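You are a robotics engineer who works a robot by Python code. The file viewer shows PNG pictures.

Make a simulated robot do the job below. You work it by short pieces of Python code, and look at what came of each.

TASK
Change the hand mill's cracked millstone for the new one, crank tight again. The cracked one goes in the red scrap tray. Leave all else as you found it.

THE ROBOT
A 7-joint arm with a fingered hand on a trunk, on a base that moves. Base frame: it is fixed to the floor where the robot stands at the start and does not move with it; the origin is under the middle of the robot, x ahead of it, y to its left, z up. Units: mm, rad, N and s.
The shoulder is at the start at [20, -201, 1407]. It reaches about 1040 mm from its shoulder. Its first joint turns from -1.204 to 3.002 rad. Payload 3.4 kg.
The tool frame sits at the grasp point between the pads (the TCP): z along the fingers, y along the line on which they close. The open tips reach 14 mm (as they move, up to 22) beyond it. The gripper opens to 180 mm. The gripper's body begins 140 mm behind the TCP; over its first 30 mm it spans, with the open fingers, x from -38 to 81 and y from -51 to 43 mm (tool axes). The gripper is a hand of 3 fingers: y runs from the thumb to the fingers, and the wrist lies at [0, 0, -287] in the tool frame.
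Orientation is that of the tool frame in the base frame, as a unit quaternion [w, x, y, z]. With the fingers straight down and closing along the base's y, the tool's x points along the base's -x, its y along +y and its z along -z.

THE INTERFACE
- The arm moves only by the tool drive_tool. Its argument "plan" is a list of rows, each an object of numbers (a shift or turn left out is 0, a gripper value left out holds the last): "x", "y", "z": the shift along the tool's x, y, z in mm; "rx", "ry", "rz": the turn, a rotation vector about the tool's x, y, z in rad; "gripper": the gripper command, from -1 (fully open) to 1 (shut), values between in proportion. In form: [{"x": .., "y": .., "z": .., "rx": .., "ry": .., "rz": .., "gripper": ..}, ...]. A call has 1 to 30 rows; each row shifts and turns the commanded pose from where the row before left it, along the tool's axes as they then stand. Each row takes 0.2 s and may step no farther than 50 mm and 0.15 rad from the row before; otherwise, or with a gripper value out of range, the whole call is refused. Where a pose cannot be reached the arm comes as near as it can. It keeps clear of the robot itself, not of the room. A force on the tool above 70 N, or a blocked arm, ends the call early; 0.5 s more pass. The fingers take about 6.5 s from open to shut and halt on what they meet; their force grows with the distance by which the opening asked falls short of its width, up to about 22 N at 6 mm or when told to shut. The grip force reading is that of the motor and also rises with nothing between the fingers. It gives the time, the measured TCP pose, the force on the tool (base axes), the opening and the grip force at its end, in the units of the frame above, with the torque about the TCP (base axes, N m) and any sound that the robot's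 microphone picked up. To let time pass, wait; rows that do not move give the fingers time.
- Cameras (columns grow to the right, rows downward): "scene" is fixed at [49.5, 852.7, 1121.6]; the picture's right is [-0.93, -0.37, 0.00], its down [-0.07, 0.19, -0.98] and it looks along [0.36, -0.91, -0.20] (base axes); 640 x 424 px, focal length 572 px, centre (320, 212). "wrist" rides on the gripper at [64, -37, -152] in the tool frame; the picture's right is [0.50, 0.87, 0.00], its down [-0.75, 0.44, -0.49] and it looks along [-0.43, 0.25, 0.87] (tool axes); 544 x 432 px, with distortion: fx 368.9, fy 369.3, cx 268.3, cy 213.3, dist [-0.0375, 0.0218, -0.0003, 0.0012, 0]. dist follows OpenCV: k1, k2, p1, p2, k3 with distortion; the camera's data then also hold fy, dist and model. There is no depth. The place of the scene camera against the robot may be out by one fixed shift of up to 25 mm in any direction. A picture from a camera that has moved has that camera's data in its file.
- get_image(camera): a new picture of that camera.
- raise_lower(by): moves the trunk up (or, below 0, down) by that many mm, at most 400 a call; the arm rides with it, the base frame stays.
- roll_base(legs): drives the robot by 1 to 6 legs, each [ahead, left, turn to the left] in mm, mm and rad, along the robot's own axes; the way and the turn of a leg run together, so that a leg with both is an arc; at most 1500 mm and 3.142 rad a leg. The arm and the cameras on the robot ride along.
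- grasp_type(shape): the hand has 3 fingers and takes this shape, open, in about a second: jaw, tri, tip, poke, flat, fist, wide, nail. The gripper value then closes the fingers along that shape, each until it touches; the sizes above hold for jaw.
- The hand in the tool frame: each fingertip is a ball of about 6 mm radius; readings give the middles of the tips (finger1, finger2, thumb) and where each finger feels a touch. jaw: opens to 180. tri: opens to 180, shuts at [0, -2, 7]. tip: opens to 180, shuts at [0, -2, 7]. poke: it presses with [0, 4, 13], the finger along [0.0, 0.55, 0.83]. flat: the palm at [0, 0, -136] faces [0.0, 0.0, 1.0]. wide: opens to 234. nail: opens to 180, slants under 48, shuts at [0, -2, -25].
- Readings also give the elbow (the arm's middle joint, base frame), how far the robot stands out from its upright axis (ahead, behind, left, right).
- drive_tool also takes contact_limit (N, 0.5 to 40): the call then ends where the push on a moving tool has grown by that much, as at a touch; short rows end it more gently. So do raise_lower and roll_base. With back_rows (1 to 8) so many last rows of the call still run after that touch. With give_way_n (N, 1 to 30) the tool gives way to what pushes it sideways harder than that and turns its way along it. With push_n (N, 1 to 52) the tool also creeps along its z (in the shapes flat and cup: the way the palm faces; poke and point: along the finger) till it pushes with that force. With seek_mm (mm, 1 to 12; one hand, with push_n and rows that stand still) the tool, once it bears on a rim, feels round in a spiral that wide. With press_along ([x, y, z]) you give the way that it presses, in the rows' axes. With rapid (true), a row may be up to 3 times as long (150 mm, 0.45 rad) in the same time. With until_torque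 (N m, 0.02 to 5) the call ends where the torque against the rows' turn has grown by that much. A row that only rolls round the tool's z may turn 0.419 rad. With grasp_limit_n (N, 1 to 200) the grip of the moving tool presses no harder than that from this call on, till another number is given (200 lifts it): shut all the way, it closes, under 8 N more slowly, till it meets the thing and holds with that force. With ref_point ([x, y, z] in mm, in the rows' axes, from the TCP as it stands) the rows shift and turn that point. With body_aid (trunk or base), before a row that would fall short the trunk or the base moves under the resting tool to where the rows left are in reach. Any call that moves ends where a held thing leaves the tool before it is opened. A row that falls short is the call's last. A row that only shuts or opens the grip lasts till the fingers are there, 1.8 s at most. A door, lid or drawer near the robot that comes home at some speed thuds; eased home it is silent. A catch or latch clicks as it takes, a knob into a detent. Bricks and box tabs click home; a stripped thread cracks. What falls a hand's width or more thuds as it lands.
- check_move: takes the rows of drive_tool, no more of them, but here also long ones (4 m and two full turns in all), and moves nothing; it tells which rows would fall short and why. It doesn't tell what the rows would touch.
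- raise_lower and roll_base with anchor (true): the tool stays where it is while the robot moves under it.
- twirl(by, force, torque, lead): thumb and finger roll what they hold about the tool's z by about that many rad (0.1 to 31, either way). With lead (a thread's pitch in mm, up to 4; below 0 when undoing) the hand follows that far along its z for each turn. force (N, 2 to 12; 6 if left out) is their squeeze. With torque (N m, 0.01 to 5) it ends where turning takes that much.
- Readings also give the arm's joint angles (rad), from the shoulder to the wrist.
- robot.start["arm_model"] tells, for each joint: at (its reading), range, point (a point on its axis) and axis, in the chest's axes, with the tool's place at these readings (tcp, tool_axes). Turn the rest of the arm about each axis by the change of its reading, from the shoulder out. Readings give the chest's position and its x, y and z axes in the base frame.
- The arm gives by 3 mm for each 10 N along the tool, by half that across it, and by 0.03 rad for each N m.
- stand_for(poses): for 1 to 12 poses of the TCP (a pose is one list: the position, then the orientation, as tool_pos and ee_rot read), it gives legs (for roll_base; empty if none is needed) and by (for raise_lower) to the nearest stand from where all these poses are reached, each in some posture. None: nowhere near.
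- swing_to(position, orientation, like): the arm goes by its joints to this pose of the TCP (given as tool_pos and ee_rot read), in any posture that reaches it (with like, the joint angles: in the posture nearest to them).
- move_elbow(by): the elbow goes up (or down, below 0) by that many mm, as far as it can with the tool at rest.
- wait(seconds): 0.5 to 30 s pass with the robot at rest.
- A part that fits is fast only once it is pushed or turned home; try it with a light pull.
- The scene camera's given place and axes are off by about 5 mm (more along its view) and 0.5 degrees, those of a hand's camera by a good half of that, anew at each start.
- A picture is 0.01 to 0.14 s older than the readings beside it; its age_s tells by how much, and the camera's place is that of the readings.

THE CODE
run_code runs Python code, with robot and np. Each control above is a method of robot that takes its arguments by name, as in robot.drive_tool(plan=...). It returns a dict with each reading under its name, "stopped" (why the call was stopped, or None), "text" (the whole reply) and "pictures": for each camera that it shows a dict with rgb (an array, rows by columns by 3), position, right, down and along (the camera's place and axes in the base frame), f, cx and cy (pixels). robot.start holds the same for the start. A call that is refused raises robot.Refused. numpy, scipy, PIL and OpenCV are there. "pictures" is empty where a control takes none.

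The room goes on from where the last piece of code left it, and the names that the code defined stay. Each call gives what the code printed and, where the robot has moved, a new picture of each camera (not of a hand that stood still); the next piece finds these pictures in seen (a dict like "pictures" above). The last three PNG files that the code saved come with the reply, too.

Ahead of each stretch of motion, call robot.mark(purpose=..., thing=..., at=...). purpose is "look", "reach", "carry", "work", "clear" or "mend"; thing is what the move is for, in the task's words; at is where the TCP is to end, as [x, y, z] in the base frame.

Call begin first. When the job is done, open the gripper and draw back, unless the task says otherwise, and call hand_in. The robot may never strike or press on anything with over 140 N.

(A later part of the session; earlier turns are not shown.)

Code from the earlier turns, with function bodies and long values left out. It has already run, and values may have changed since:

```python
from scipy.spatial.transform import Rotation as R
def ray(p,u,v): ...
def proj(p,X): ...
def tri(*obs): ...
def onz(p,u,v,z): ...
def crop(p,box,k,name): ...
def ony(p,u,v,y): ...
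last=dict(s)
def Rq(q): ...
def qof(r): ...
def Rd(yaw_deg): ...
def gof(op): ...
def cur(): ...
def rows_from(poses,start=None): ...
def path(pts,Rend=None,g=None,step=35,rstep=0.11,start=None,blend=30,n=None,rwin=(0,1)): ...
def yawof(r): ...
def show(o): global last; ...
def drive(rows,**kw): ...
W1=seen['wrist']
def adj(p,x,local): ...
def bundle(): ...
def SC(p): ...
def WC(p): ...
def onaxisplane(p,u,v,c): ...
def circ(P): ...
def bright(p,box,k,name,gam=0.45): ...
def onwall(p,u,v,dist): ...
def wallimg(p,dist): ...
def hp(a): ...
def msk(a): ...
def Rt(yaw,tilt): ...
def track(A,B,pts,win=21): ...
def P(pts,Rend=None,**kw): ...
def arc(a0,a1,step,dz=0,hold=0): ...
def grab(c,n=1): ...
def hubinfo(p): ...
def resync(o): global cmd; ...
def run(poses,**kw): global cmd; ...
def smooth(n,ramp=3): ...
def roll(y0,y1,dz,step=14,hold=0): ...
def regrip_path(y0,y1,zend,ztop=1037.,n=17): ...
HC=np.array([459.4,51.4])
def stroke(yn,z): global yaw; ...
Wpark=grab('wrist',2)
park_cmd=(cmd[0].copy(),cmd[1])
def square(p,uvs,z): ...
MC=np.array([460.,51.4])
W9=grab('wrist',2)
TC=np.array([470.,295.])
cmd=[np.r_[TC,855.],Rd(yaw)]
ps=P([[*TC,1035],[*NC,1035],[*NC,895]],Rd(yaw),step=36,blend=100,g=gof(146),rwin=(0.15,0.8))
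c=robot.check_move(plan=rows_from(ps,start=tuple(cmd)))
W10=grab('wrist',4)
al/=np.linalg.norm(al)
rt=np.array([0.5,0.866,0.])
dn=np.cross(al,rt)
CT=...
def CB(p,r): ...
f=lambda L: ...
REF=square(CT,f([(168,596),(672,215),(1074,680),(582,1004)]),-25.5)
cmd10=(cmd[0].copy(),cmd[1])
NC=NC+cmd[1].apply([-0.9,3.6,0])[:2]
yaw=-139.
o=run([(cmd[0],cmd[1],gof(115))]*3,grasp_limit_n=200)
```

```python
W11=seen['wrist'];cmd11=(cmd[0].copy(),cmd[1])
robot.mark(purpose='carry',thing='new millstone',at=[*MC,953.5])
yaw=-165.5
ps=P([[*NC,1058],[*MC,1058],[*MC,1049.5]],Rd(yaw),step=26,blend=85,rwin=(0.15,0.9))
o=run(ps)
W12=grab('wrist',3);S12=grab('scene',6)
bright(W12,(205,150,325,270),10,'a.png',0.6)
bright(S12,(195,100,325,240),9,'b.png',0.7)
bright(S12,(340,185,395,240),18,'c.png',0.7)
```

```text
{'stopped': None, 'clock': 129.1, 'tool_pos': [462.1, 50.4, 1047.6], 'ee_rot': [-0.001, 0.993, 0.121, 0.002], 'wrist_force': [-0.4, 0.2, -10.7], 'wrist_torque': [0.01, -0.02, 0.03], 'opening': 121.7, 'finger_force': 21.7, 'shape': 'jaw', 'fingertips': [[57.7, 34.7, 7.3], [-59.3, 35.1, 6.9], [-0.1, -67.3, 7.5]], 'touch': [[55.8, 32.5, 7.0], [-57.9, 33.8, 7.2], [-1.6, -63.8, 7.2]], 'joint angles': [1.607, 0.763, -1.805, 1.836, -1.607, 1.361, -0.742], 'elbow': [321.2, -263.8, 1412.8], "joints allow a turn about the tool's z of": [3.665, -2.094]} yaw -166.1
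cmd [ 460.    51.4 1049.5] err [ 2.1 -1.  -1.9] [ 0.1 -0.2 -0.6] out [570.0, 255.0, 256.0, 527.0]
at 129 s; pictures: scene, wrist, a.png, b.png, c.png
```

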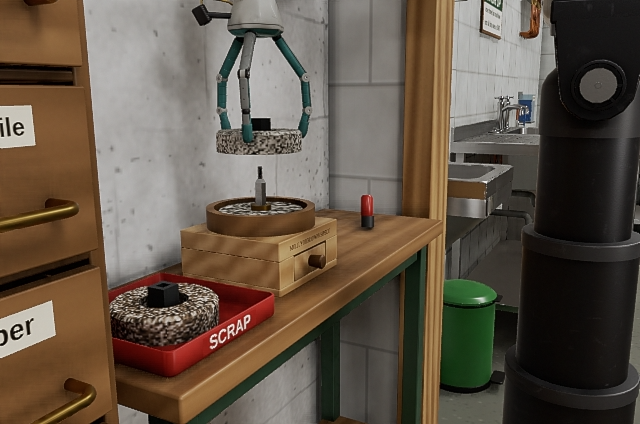

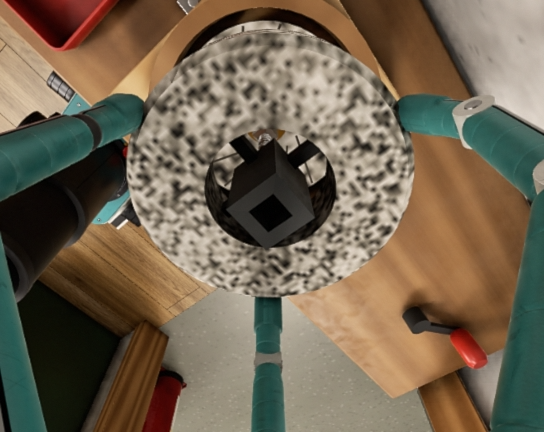

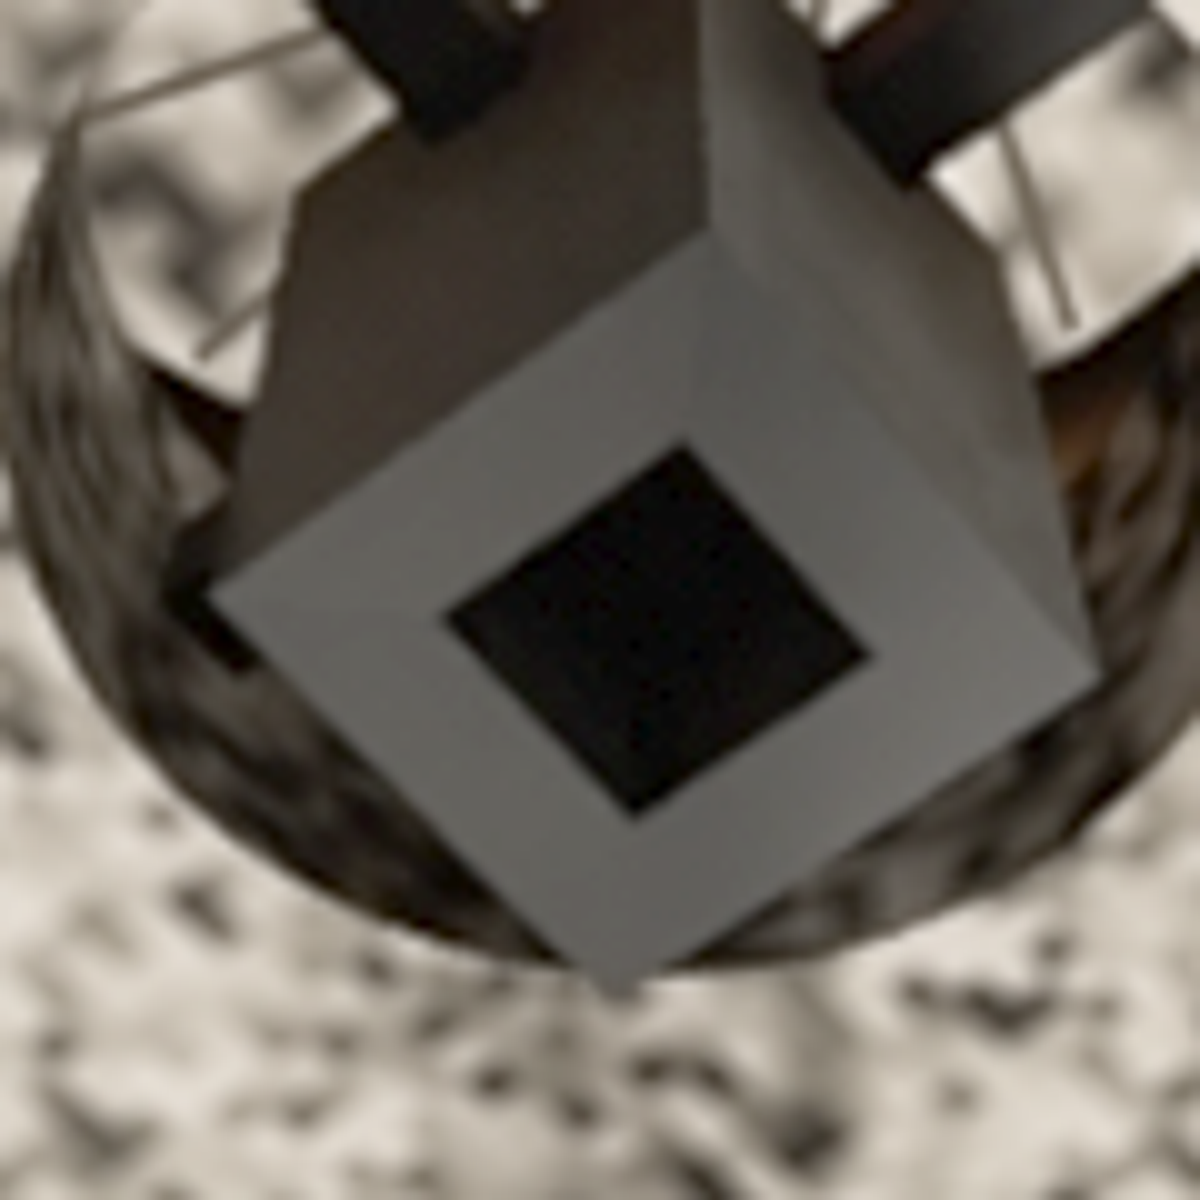

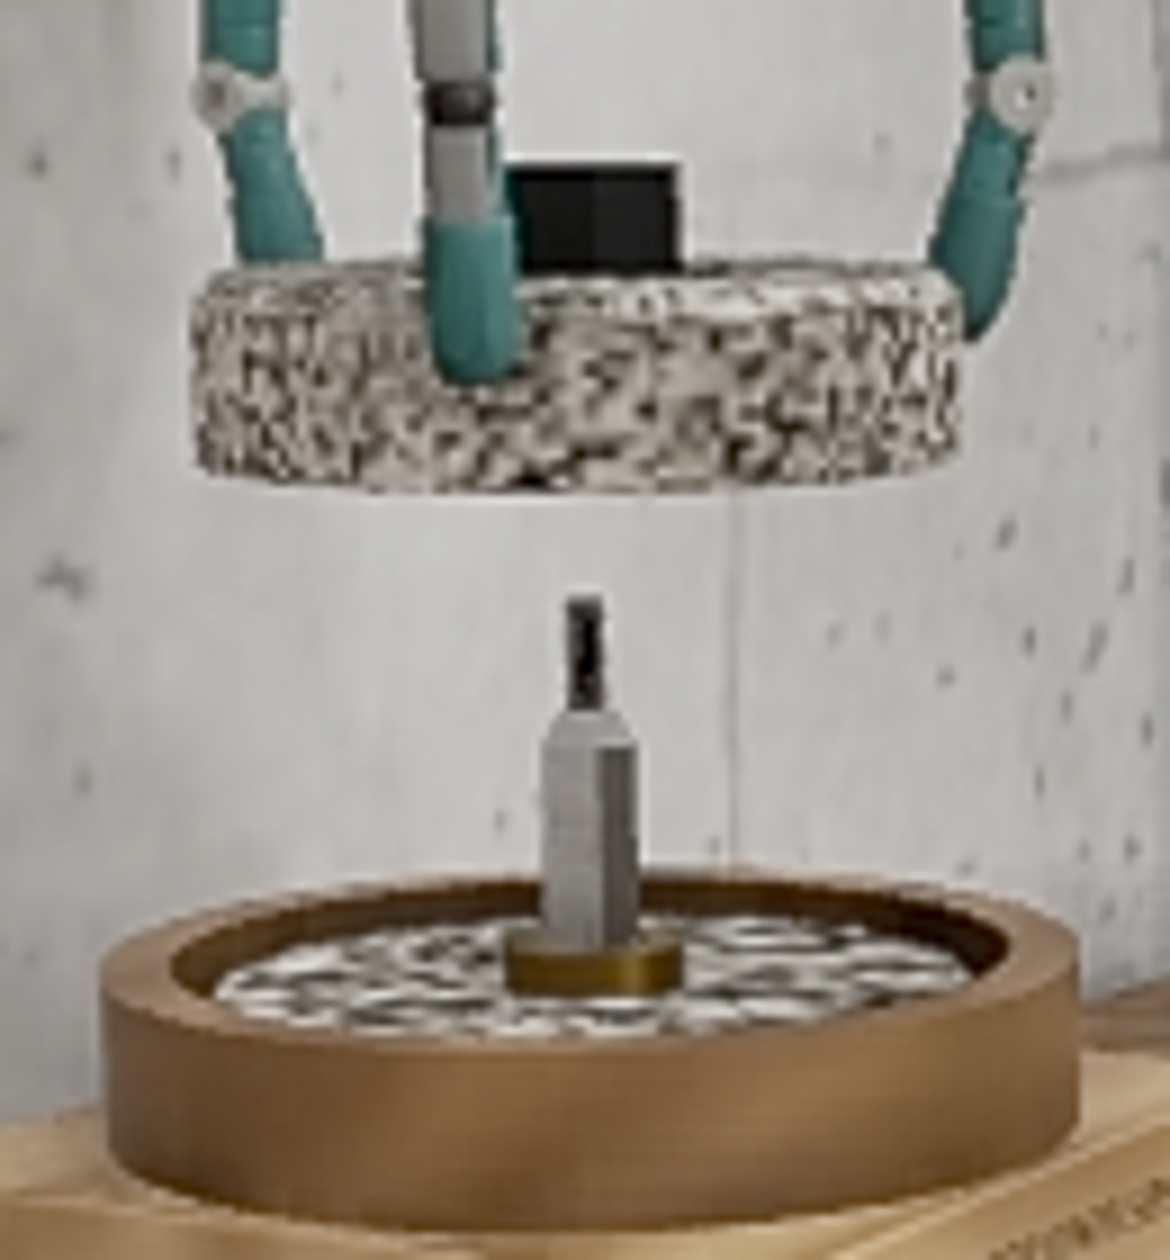

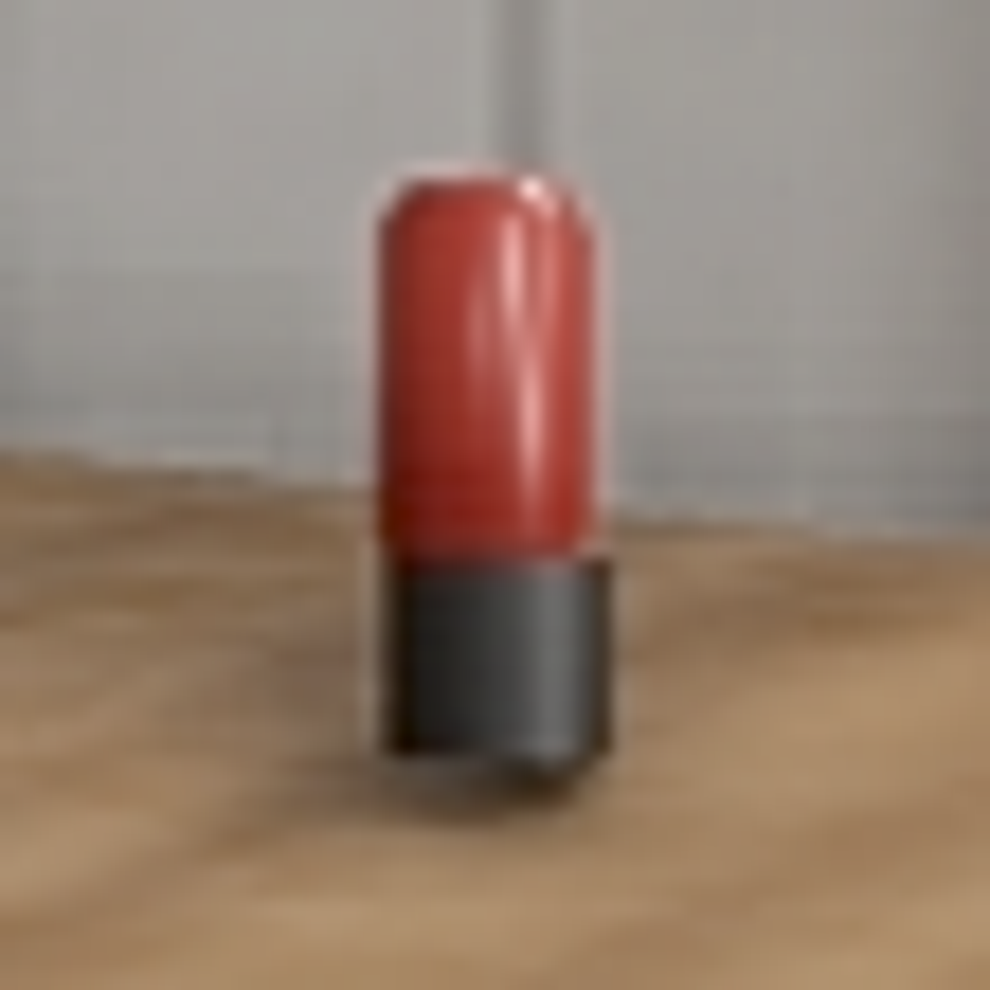

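```python
MC2=MC+[-0.55,1.6]
zs=[1045,1040,1035,1030,1025,1020,1015,1010,1005,1001,997,993,989,985,980,975,970,966,962,959.5,957.5,956,954.5,953,951.5]
o=run([(np.r_[MC2,z],cmd[1],None) for z in zs],contact_limit=13)
W13=grab('wrist',3);S13=grab('scene',6)
bright(W13,(205,150,325,270),10,'a.png',0.6)
bright(S13,(195,150,325,240),9,'b.png',0.8)
```

```text
{'stopped': "stopped in row 25: the force on the tool changed by as much as was asked; the commanded pose now lies on the row's line, as far along as the tool got", 'clock': 135.0, 'tool_pos': [460.9, 53.7, 955.5], 'ee_rot': [-0.001, 0.993, 0.121, 0.001], 'wrist_force': [0.7, 1.4, -5.2], 'wrist_torque': [-0.01, -0.02, 0.03], 'opening': 121.6, 'finger_force': 22.3, 'shape': 'jaw', 'fingertips': [[59.3, 34.6, 6.2], [-59.3, 35.1, 6.9], [-0.1, -67.3, 7.5]], 'touch': [[55.8, 32.9, 7.4], [-56.7, 33.7, 7.0], [-0.7, -63.4, 6.1]], 'joint angles': [1.48, 0.717, -1.874, 1.758, -1.719, 1.229, -0.738], 'elbow': [327.8, -250.8, 1368.8], "joints allow a turn about the tool's z of": [3.84, -2.269], 'stopped in row 25': "the force on the tool changed by as much as was asked; the commanded pose now lies on the row's line, as far along as the tool got"} yaw -166.1
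cmd [459.4  53.  951.5] err [1.4 0.7 4. ] [ 0.1 -0.1 -0.6] out [571.0, 255.0, 256.0, 515.0]
at 135 s; pictures: scene, wrist, a.png, b.png
```

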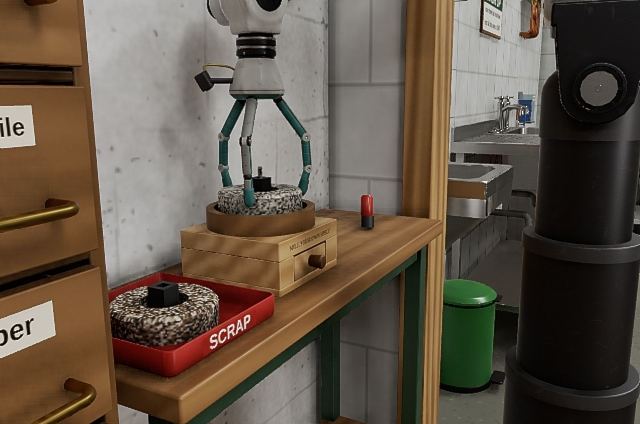

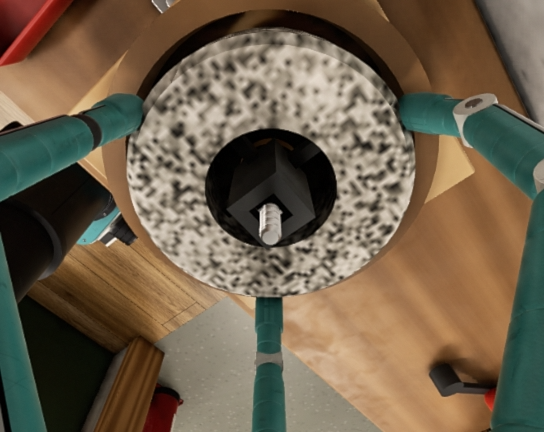

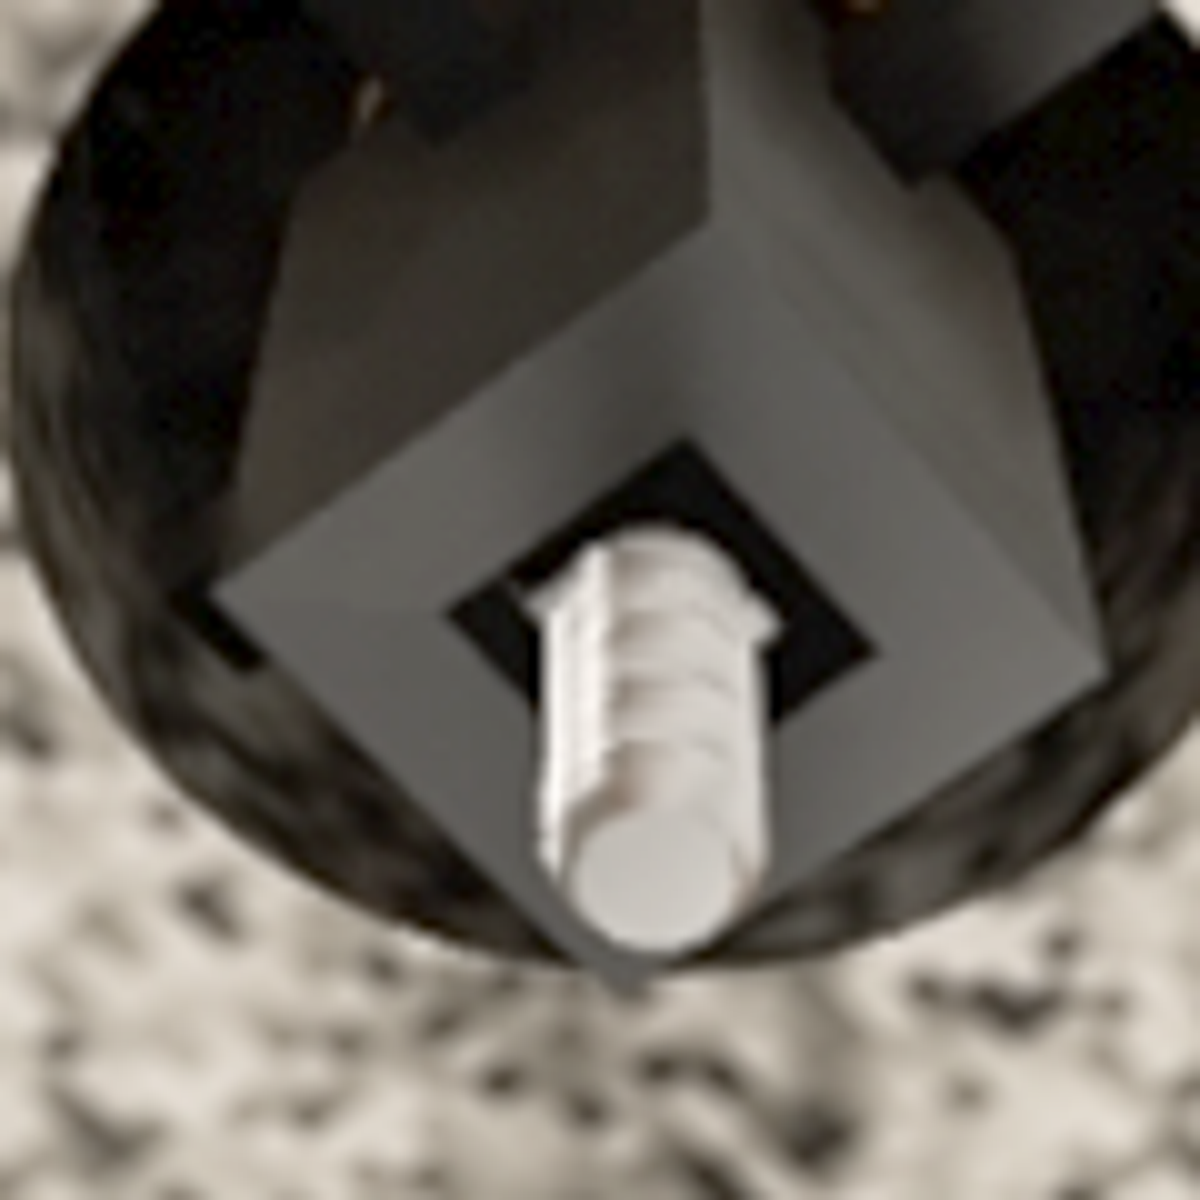

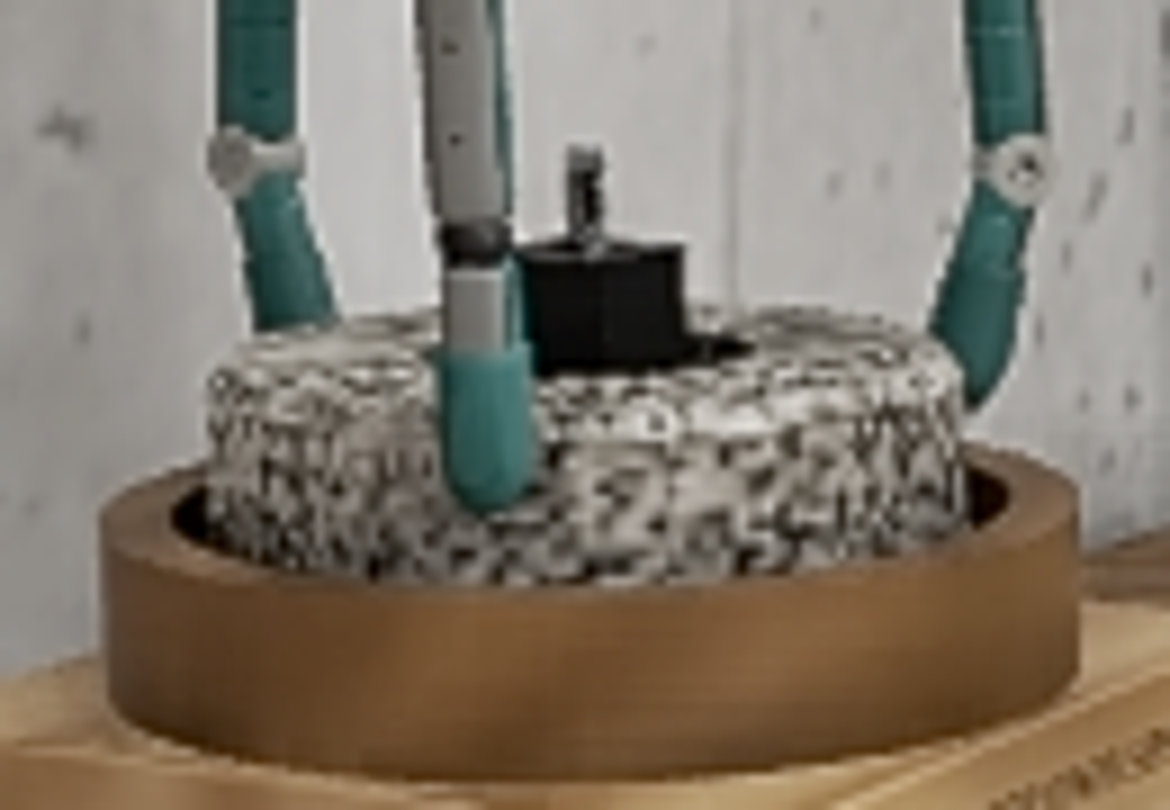

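```python
ht,e1=tri((WC(Wpark),281,211.5),(WC(W10),306.3,329.5),(SC(S12),367.8,216.1))
kt,e2=tri((WC(W10),366.3,422.5),(SC(S12),367.1,195),(WC(Wpark),456,320))
print(ht,e1,kt,e2)
d=kt-ht;az=np.degrees(np.arctan2(d[1],d[0]));tl=np.degrees(np.arctan2(49.5,73)-np.arctan2(d[2],np.linalg.norm(d[:2])))
print(np.linalg.norm(d),az,tl)
print('in cmd coords',onz(CB(*park_cmd),281,211.5,ht[2]+0.5),onz(CB(*cmd10),306.3,329.5,ht[2]+1.5))
def Rlean(yaw,az,tl): return R.from_rotvec(np.radians(tl)*np.array([-np.sin(np.radians(az)),np.cos(np.radians(az)),0]))*Rd(yaw)
print(Rlean(-162,az,tl).apply([0,0,-287]))
```

```text
[ 388.8 -299.   850.5] [0.5, 1.9, 1.4] [ 413.9 -375.1  881.3] [1.8, 1.9, 0.4]
85.84788873350351 -71.74593701498658 13.115567678350313
in cmd coords [ 391.  -300.6  851. ] [ 391.7 -303.1  852. ]
[ 20.39913909 -61.84758902 279.51341803]
at 135 s; pictures: none, as the robot has not moved
```

```python
def vline(*obs):
    A=[];b=[]
    for p,u,v in obs:
        o,d=ray(p,u,v);n=np.array([-d[1],d[0]]);n/=np.linalg.norm(n);A.append(n);b.append(n@o[:2])
    x=np.linalg.lstsq(np.array(A),np.array(b),rcond=None)[0];return x.round(),(np.array(A)@x-b).round(1)
print(vline((SC(S12),407,100),(WC(W1),302/3,925/3),(WC(W1),135/3,1240/3),(WC(Wpark),822/2,702/2),(WC(Wpark),900/2,862/2)))
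print(vline((SC(S12),434,100),(WC(W1),198/3,875/3),(WC(W1),80/3,1045/3),(WC(Wpark),673/2,772/2),(WC(Wpark),690/2,862/2)))
crop(W12,(370,290,520,432),7,'a.png')
```

```text
(array([ 353., -484.]), array([ 0.7,  0.7, -1.8,  2. , -1.5]))
(array([ 287., -467.]), array([ 0.2,  0.2, -0.5,  0.3, -0.1]))
at 135 s; pictures: a.png
```

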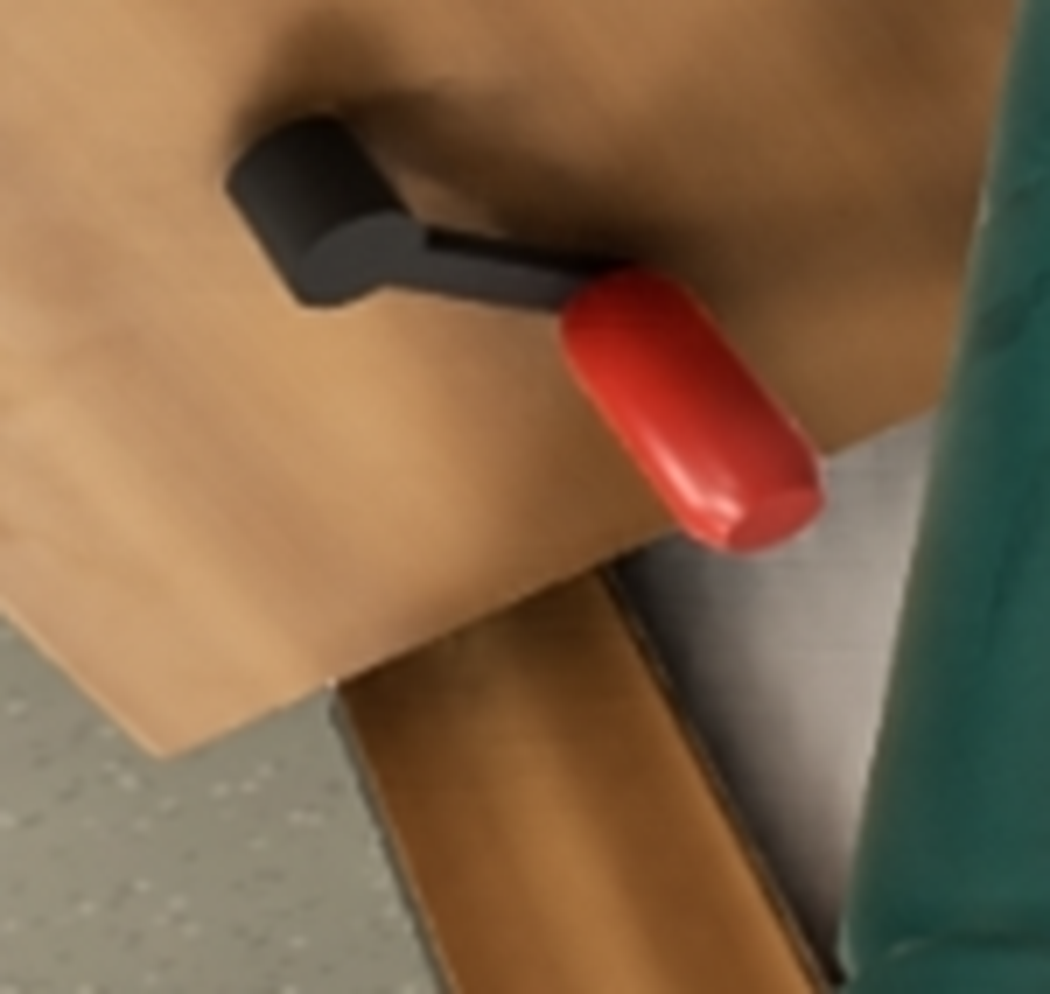

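```python
cmd=[np.r_[MC2,955.5],Rd(yaw)]
RC=Rlean(-162,-72,13);up=RC.apply([0,0,-1.])
G=np.array([391,-300.5,851.])-3.5*up
ps=path([[*MC2,1045],[G[0],G[1]+10,1010],G+24*up],RC,step=30,blend=75,g=gof(44),rwin=(0.3,0.95),start=(np.r_[MC2,954.5],cmd[1]))
ps=[(p,r,g if p[2]>985 or i>5 else gof(146)) for i,(p,r,g) in enumerate(ps)]
print([p.round().tolist() for p,r,g in ps[:7]])
c=robot.check_move(plan=rows_from(ps+[(G,RC,None)],start=tuple(cmd)));print(len(ps),c['text'])
assert 'every row' in c['text']
robot.mark(purpose='clear',thing='new millstone',at=[*MC2,1030])
o=run([(np.r_[MC2,954.5],cmd[1],None),(np.r_[MC2,954.5],cmd[1],gof(146))])
assert o['opening']>138
robot.mark(purpose='reach',thing='crank',at=G.tolist())
o=run(ps)
W14=grab('wrist',3);S14=grab('scene',4)
bright(W14,(200,110,470,390),4,'a.png',0.6)
bright(S14,(335,170,405,240),14,'b.png',0.7)
```

```text
[[459.0, 53.0, 964.0], [459.0, 53.0, 984.0], [459.0, 51.0, 1014.0], [455.0, 30.0, 1034.0], [449.0, 2.0, 1038.0], [443.0, -28.0, 1037.0], [437.0, -57.0, 1034.0]]
20 every row is in reach
fingertips at the last pose, as now bent (base frame): [[455.0, -313.0, 833.0], [342.0, -348.0, 833.0], [369.0, -236.0, 856.0]]
{'stopped': None, 'clock': 136.6, 'tool_pos': [460.9, 52.4, 954.8], 'ee_rot': [-0.001, 0.993, 0.121, 0.002], 'wrist_force': [0.9, 0.2, 0.3], 'wrist_torque': [0.02, -0.02, -0.01], 'opening': 144.8, 'finger_force': 0.0, 'shape': 'jaw', 'fingertips': [[68.8, 39.6, 7.0], [-68.5, 39.4, 7.5], [0.5, -80.1, 6.9]], 'joint angles': [1.478, 0.717, -1.874, 1.758, -1.721, 1.225, -0.74], 'elbow': [327.7, -252.4, 1368.8], "joints allow a turn about the tool's z of": [3.84, -2.269]} yaw -166.1
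cmd [459.4  53.  954.5] err [ 1.4 -0.6  0.3] [ 0.1 -0.2 -0.6] out [571.0, 255.0, 256.0, 516.0]
{'stopped': None, 'clock': 141.1, 'tool_pos': [389.3, -304.1, 869.9], 'ee_rot': [-0.11, 0.983, 0.149, -0.016], 'wrist_force': [0.5, 0.0, -0.6], 'wrist_torque': [0.0, -0.01, -0.02], 'opening': 44.2, 'finger_force': 0.0, 'shape': 'jaw', 'fingertips': [[24.2, 14.4, 6.8], [-24.6, 14.0, 6.6], [0.4, -28.4, 6.8]], 'joint angles': [1.309, 1.361, -2.005, 1.386, -1.234, 0.96, -2.023], 'elbow': [118.5, -391.0, 1365.8], "joints allow a turn about the tool's z of": [5.061, -0.873], 'the forearm leant on something, up to 10 N': ''} yaw -162.8
cmd [ 392.4 -304.9  871. ] err [-3.1  0.8 -1.1] [-0.2 -0.1 -0.8] out [475.0, 258.0, 255.0, 666.0]
at 141 s; pictures: scene, wrist, a.png, b.png
```

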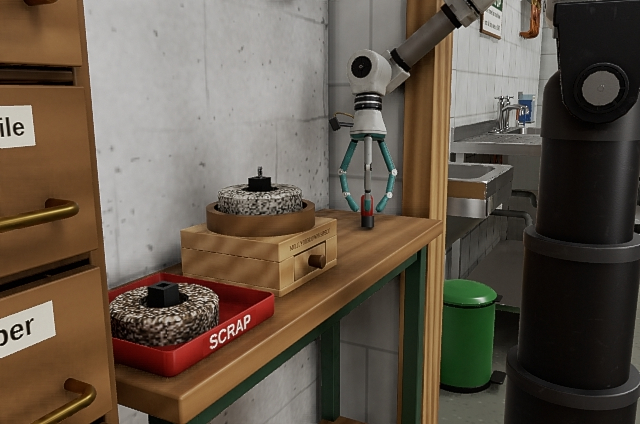

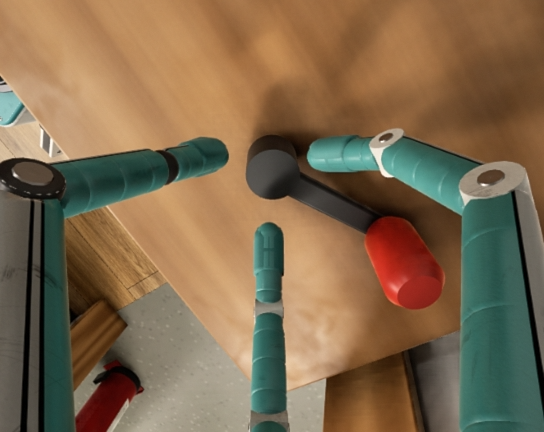

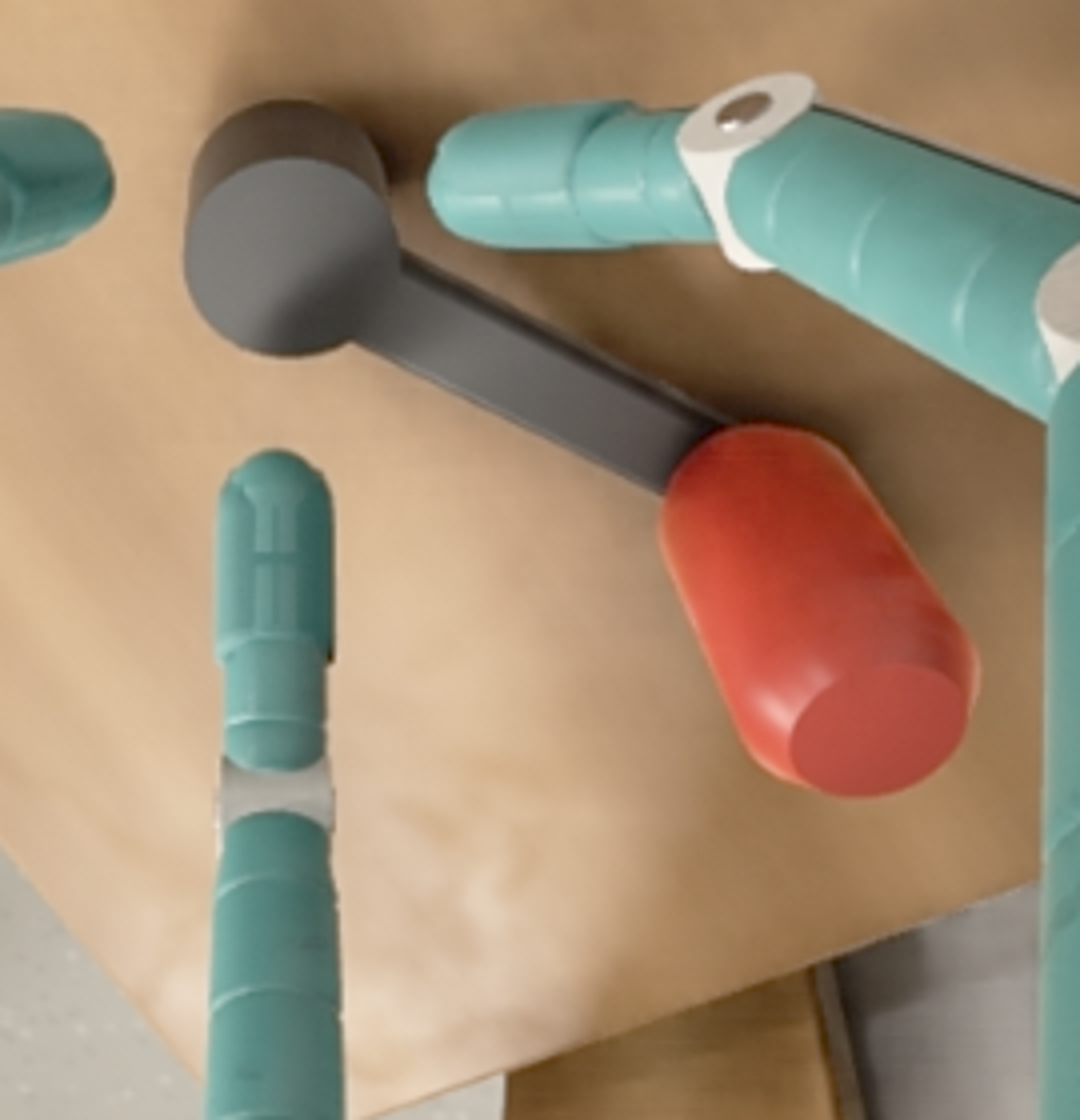

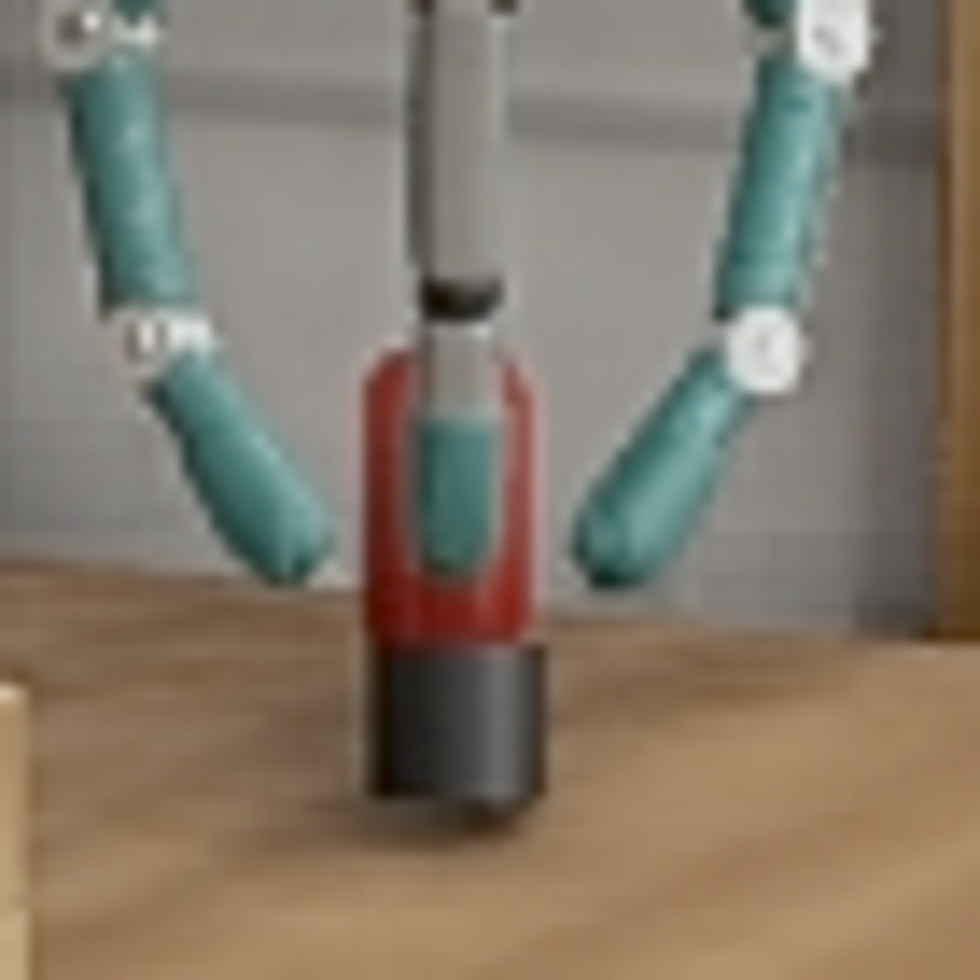

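```python
print([l for l in last['text'].split('\n') if 'leant' in l])
ht_t=onz(CT,273,174.2,19.5);print(ht_t)
def knob_from(ht_t,uv,L=88.2):
    o,d=ray(CT,*uv);b=(ht_t-o)@d;h=np.sqrt(max(L*L-(np.linalg.norm(ht_t-o)**2-b*b),0))
    out=[]
    for t in(b-h,b+h):
        v=o+d*t-ht_t
        out.append((round(np.degrees(np.arctan2(v[1],v[0])),1),round(np.degrees(np.arctan2(49.5,73)-np.arctan2(-v[2],np.linalg.norm(v[:2]))),1),round(t,1)))
    return out
print(knob_from(ht_t,(200+880/4,110+730/4)))
Ht=cmd[0]+cmd[1].apply(ht_t);tipc=Ht-10.5*up
RC2=Rlean(-162,-72,9);up2=RC2.apply([0,0,-1.])
G=tipc+7*up2;print(Ht,G)
robot.mark(purpose='mend',thing='crank',at=G.tolist())
o=run(P([G],RC2,step=8,rwin=(0,0.6)),contact_limit=6)
W15=grab('wrist',2)
```

```text
['the forearm leant on something, up to 10 N']
[-0.4  2.7 19.5]
[(np.float64(79.8), np.float64(-14.0), np.float64(154.1)), (np.float64(88.6), np.float64(0.6), np.float64(178.7))]
[ 391.50205275 -303.33958666  851.36700222] [ 391.11054527 -302.13465054  848.04993492]
{'stopped': None, 'clock': 142.6, 'tool_pos': [389.4, -302.9, 849.3], 'ee_rot': [-0.077, 0.985, 0.152, -0.012], 'wrist_force': [0.2, 0.8, 0.2], 'wrist_torque': [0.01, 0.02, 0.0], 'opening': 44.2, 'finger_force': 0.0, 'shape': 'jaw', 'fingertips': [[24.2, 14.4, 6.8], [-24.6, 14.0, 6.6], [0.4, -28.4, 6.8]], 'joint angles': [1.292, 1.335, -2.021, 1.412, -1.33, 0.89, -1.93], 'elbow': [130.8, -389.9, 1364.5], "joints allow a turn about the tool's z of": [4.887, -1.047]} yaw -162.5
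cmd [ 391.1 -302.1  848. ] err [-1.7 -0.8  1.3] [-0.1 -0.  -0.5] out [471.0, 258.0, 255.0, 658.0]
at 143 s; pictures: scene, wrist
```

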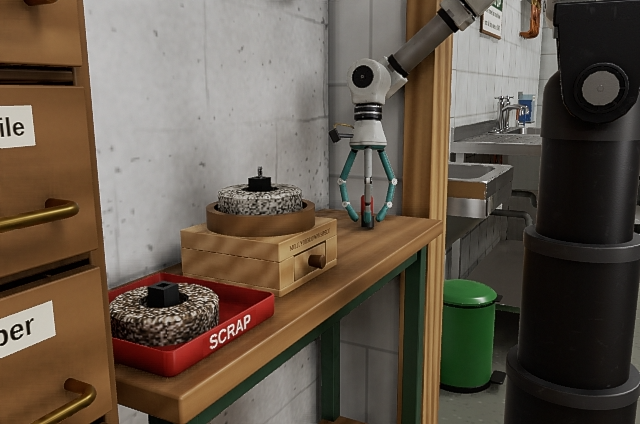

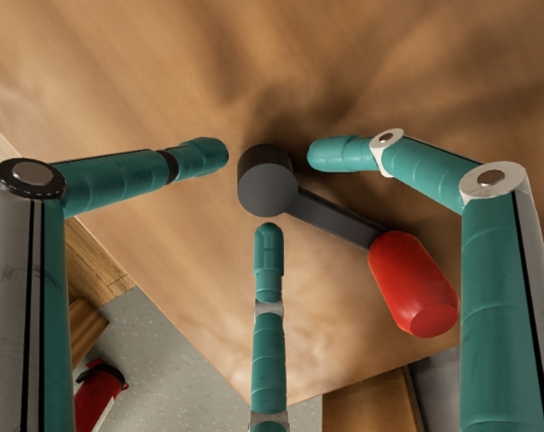

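```python
robot.mark(purpose='reach',thing='crank',at=G.tolist())
o=run([(cmd[0],cmd[1],gof(18))]*3,grasp_limit_n=200)
W16=grab('wrist',2);bright(W16,(200,110,480,390),4,'a.png',0.6)
assert 20<o['opening']<28
robot.mark(purpose='carry',thing='crank',at=[*HC,1002])
yaw=-50.
ps=P([[G[0],G[1]+5,935],[430,-130,1045],[*HC,1045],[*HC,1034]],Rd(yaw),step=26,blend=60,rwin=(0.04,0.92),rstep=0.125)
c=robot.check_move(plan=rows_from(ps,start=tuple(cmd)));print(len(ps),c['text'])
print([ (p.round().tolist(),(p+r.apply([0,0,-287])).round().tolist()) for p,r,g in ps[:8]])
```

```text
{'stopped': None, 'clock': 144.0, 'tool_pos': [389.5, -302.8, 849.0], 'ee_rot': [-0.077, 0.985, 0.152, -0.011], 'wrist_force': [0.0, 0.6, 0.3], 'mean force': [-0.09, 0.13, -0.23], 'wrist_torque': [0.0, -0.01, 0.02], 'opening': 27.2, 'finger_force': 15.7, 'shape': 'jaw', 'fingertips': [[15.0, 8.4, 6.6], [-15.7, 10.2, 7.2], [-0.2, -16.6, 6.4]], 'touch': [[11.5, 6.8, 5.9], [-12.3, 8.7, 5.6], [-0.5, -13.8, 5.8]], 'joint angles': [1.292, 1.335, -2.021, 1.412, -1.33, 0.89, -1.93], 'elbow': [130.8, -389.9, 1364.5], "joints allow a turn about the tool's z of": [4.887, -1.047]} yaw -162.4
cmd [ 391.1 -302.1  848. ] err [-1.6 -0.7  1. ] [-0.  -0.1 -0.5] out [471.0, 258.0, 255.0, 658.0]
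21 every row is in reach
fingertips at the last pose, as now bent (base frame): [[457.0, 68.0, 1028.0], [478.0, 46.0, 1027.0], [447.0, 41.0, 1028.0]]
[([391.0, -302.0, 856.0], [405.0, -344.0, 1140.0]), ([391.0, -301.0, 873.0], [405.0, -343.0, 1156.0]), ([391.0, -299.0, 897.0], [407.0, -338.0, 1181.0]), ([393.0, -292.0, 921.0], [410.0, -329.0, 1205.0]), ([396.0, -278.0, 941.0], [414.0, -312.0, 1226.0]), ([400.0, -261.0, 958.0], [419.0, -291.0, 1243.0]), ([404.0, -241.0, 972.0], [424.0, -268.0, 1257.0]), ([409.0, -220.0, 986.0], [429.0, -245.0, 1271.0])]
at 144 s; pictures: scene, wrist, a.png
```

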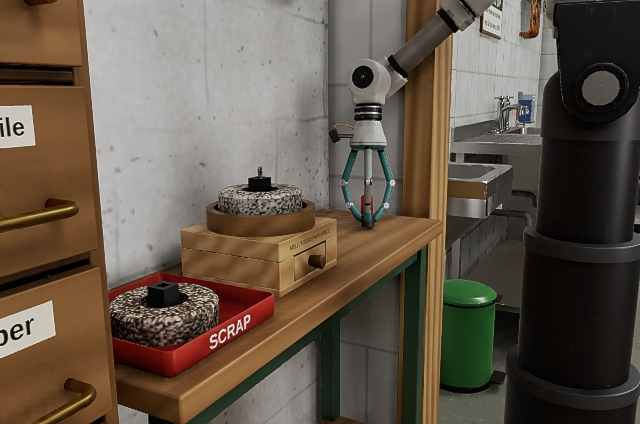

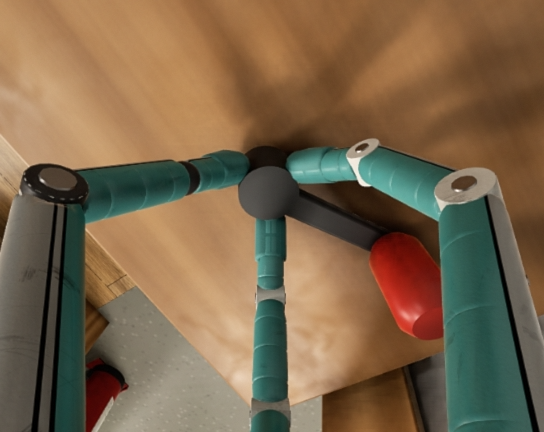

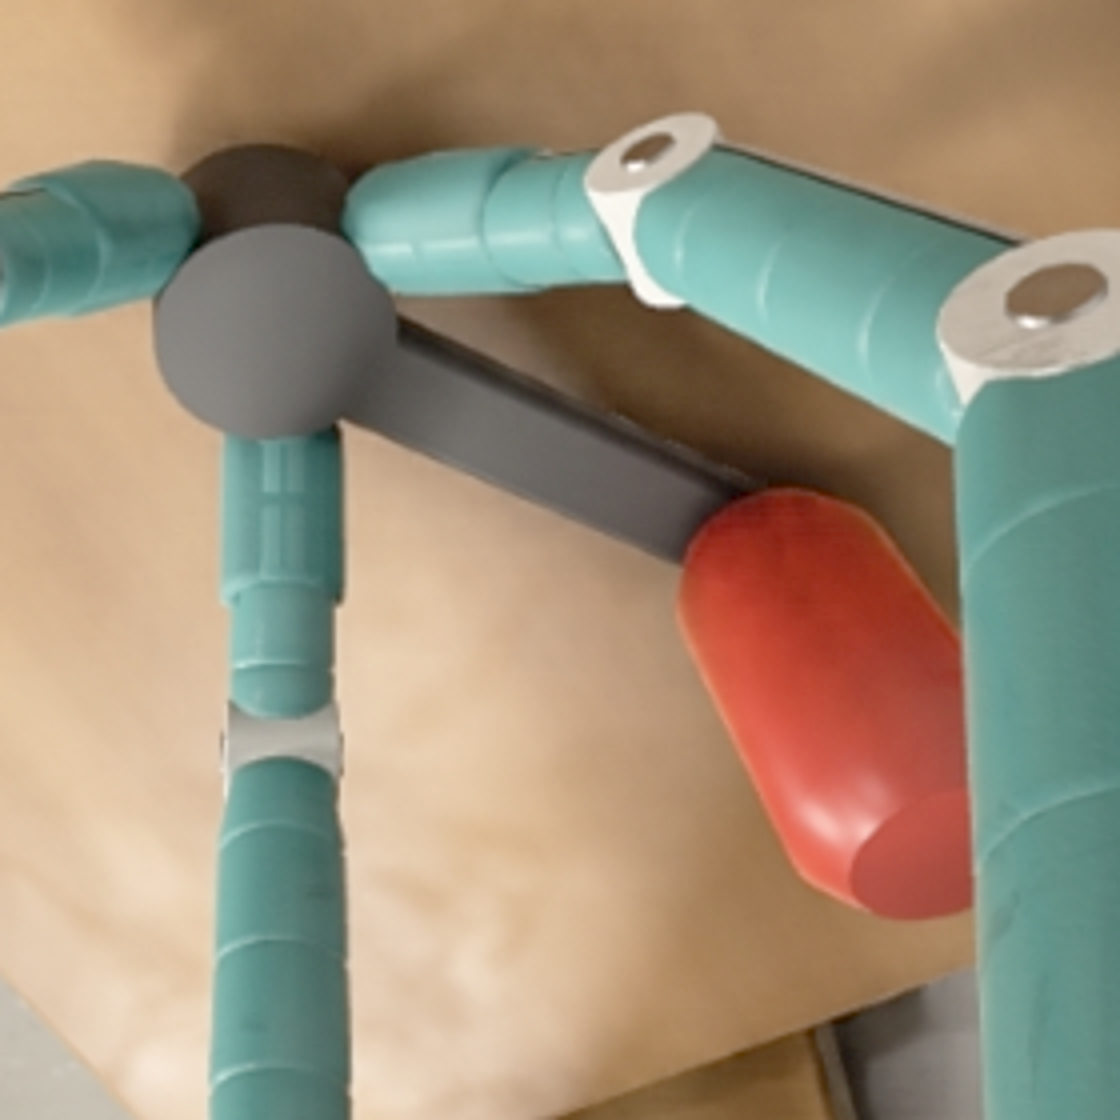

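```python
yaw=-52.
pp=P([[G[0]+2,G[1]+20,915],[430,-130,1045],[*HC,1045],[*HC,1032]],step=26,blend=60)
ts=smooth(len(pp))
ps=[(p,Rlean(-162+(yaw+162)*t,-72+(yaw+162)*t,max(-6,9-3*(i+1))),None) for i,((p,_,_),t) in enumerate(zip(pp,ts))]
c=robot.check_move(plan=rows_from(ps,start=tuple(cmd)));print(len(ps),c['text'])
assert 'every row' in c['text']
o=run(ps)
W17=grab('wrist',3);S17=grab('scene',6)
bright(W17,(200,110,480,390),4,'a.png',0.6)
bright(S17,(190,100,290,195),12,'b.png',0.6)
```

```text
20 every row is in reach
fingertips at the last pose, as now bent (base frame): [[458.0, 68.0, 1026.0], [478.0, 46.0, 1026.0], [447.0, 42.0, 1024.0]]
{'stopped': None, 'clock': 148.7, 'tool_pos': [459.5, 51.5, 1030.4], 'ee_rot': [0.025, 0.442, 0.896, 0.047], 'wrist_force': [-0.1, -0.2, -0.9], 'wrist_torque': [-0.04, 0.09, 0.01], 'opening': 26.7, 'finger_force': 22.1, 'shape': 'jaw', 'fingertips': [[12.2, 8.0, 5.7], [-16.8, 10.5, 7.2], [-0.7, -16.1, 4.7]], 'touch': [[9.3, 7.6, 6.0], [-14.7, 8.5, 6.5], [-1.0, -12.9, 6.1]], 'joint angles': [1.63, 0.817, -1.873, 1.915, -1.676, 1.22, -2.684], 'elbow': [303.5, -280.3, 1410.0], "joints allow a turn about the tool's z of": [5.76, -0.175]} yaw -52.5
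cmd [ 459.4   51.4 1032. ] err [ 0.1  0.1 -1.6] [-0.1 -0.2 -0.5] out [544.0, 256.0, 256.0, 544.0]
at 149 s; pictures: scene, wrist, a.png, b.png
```

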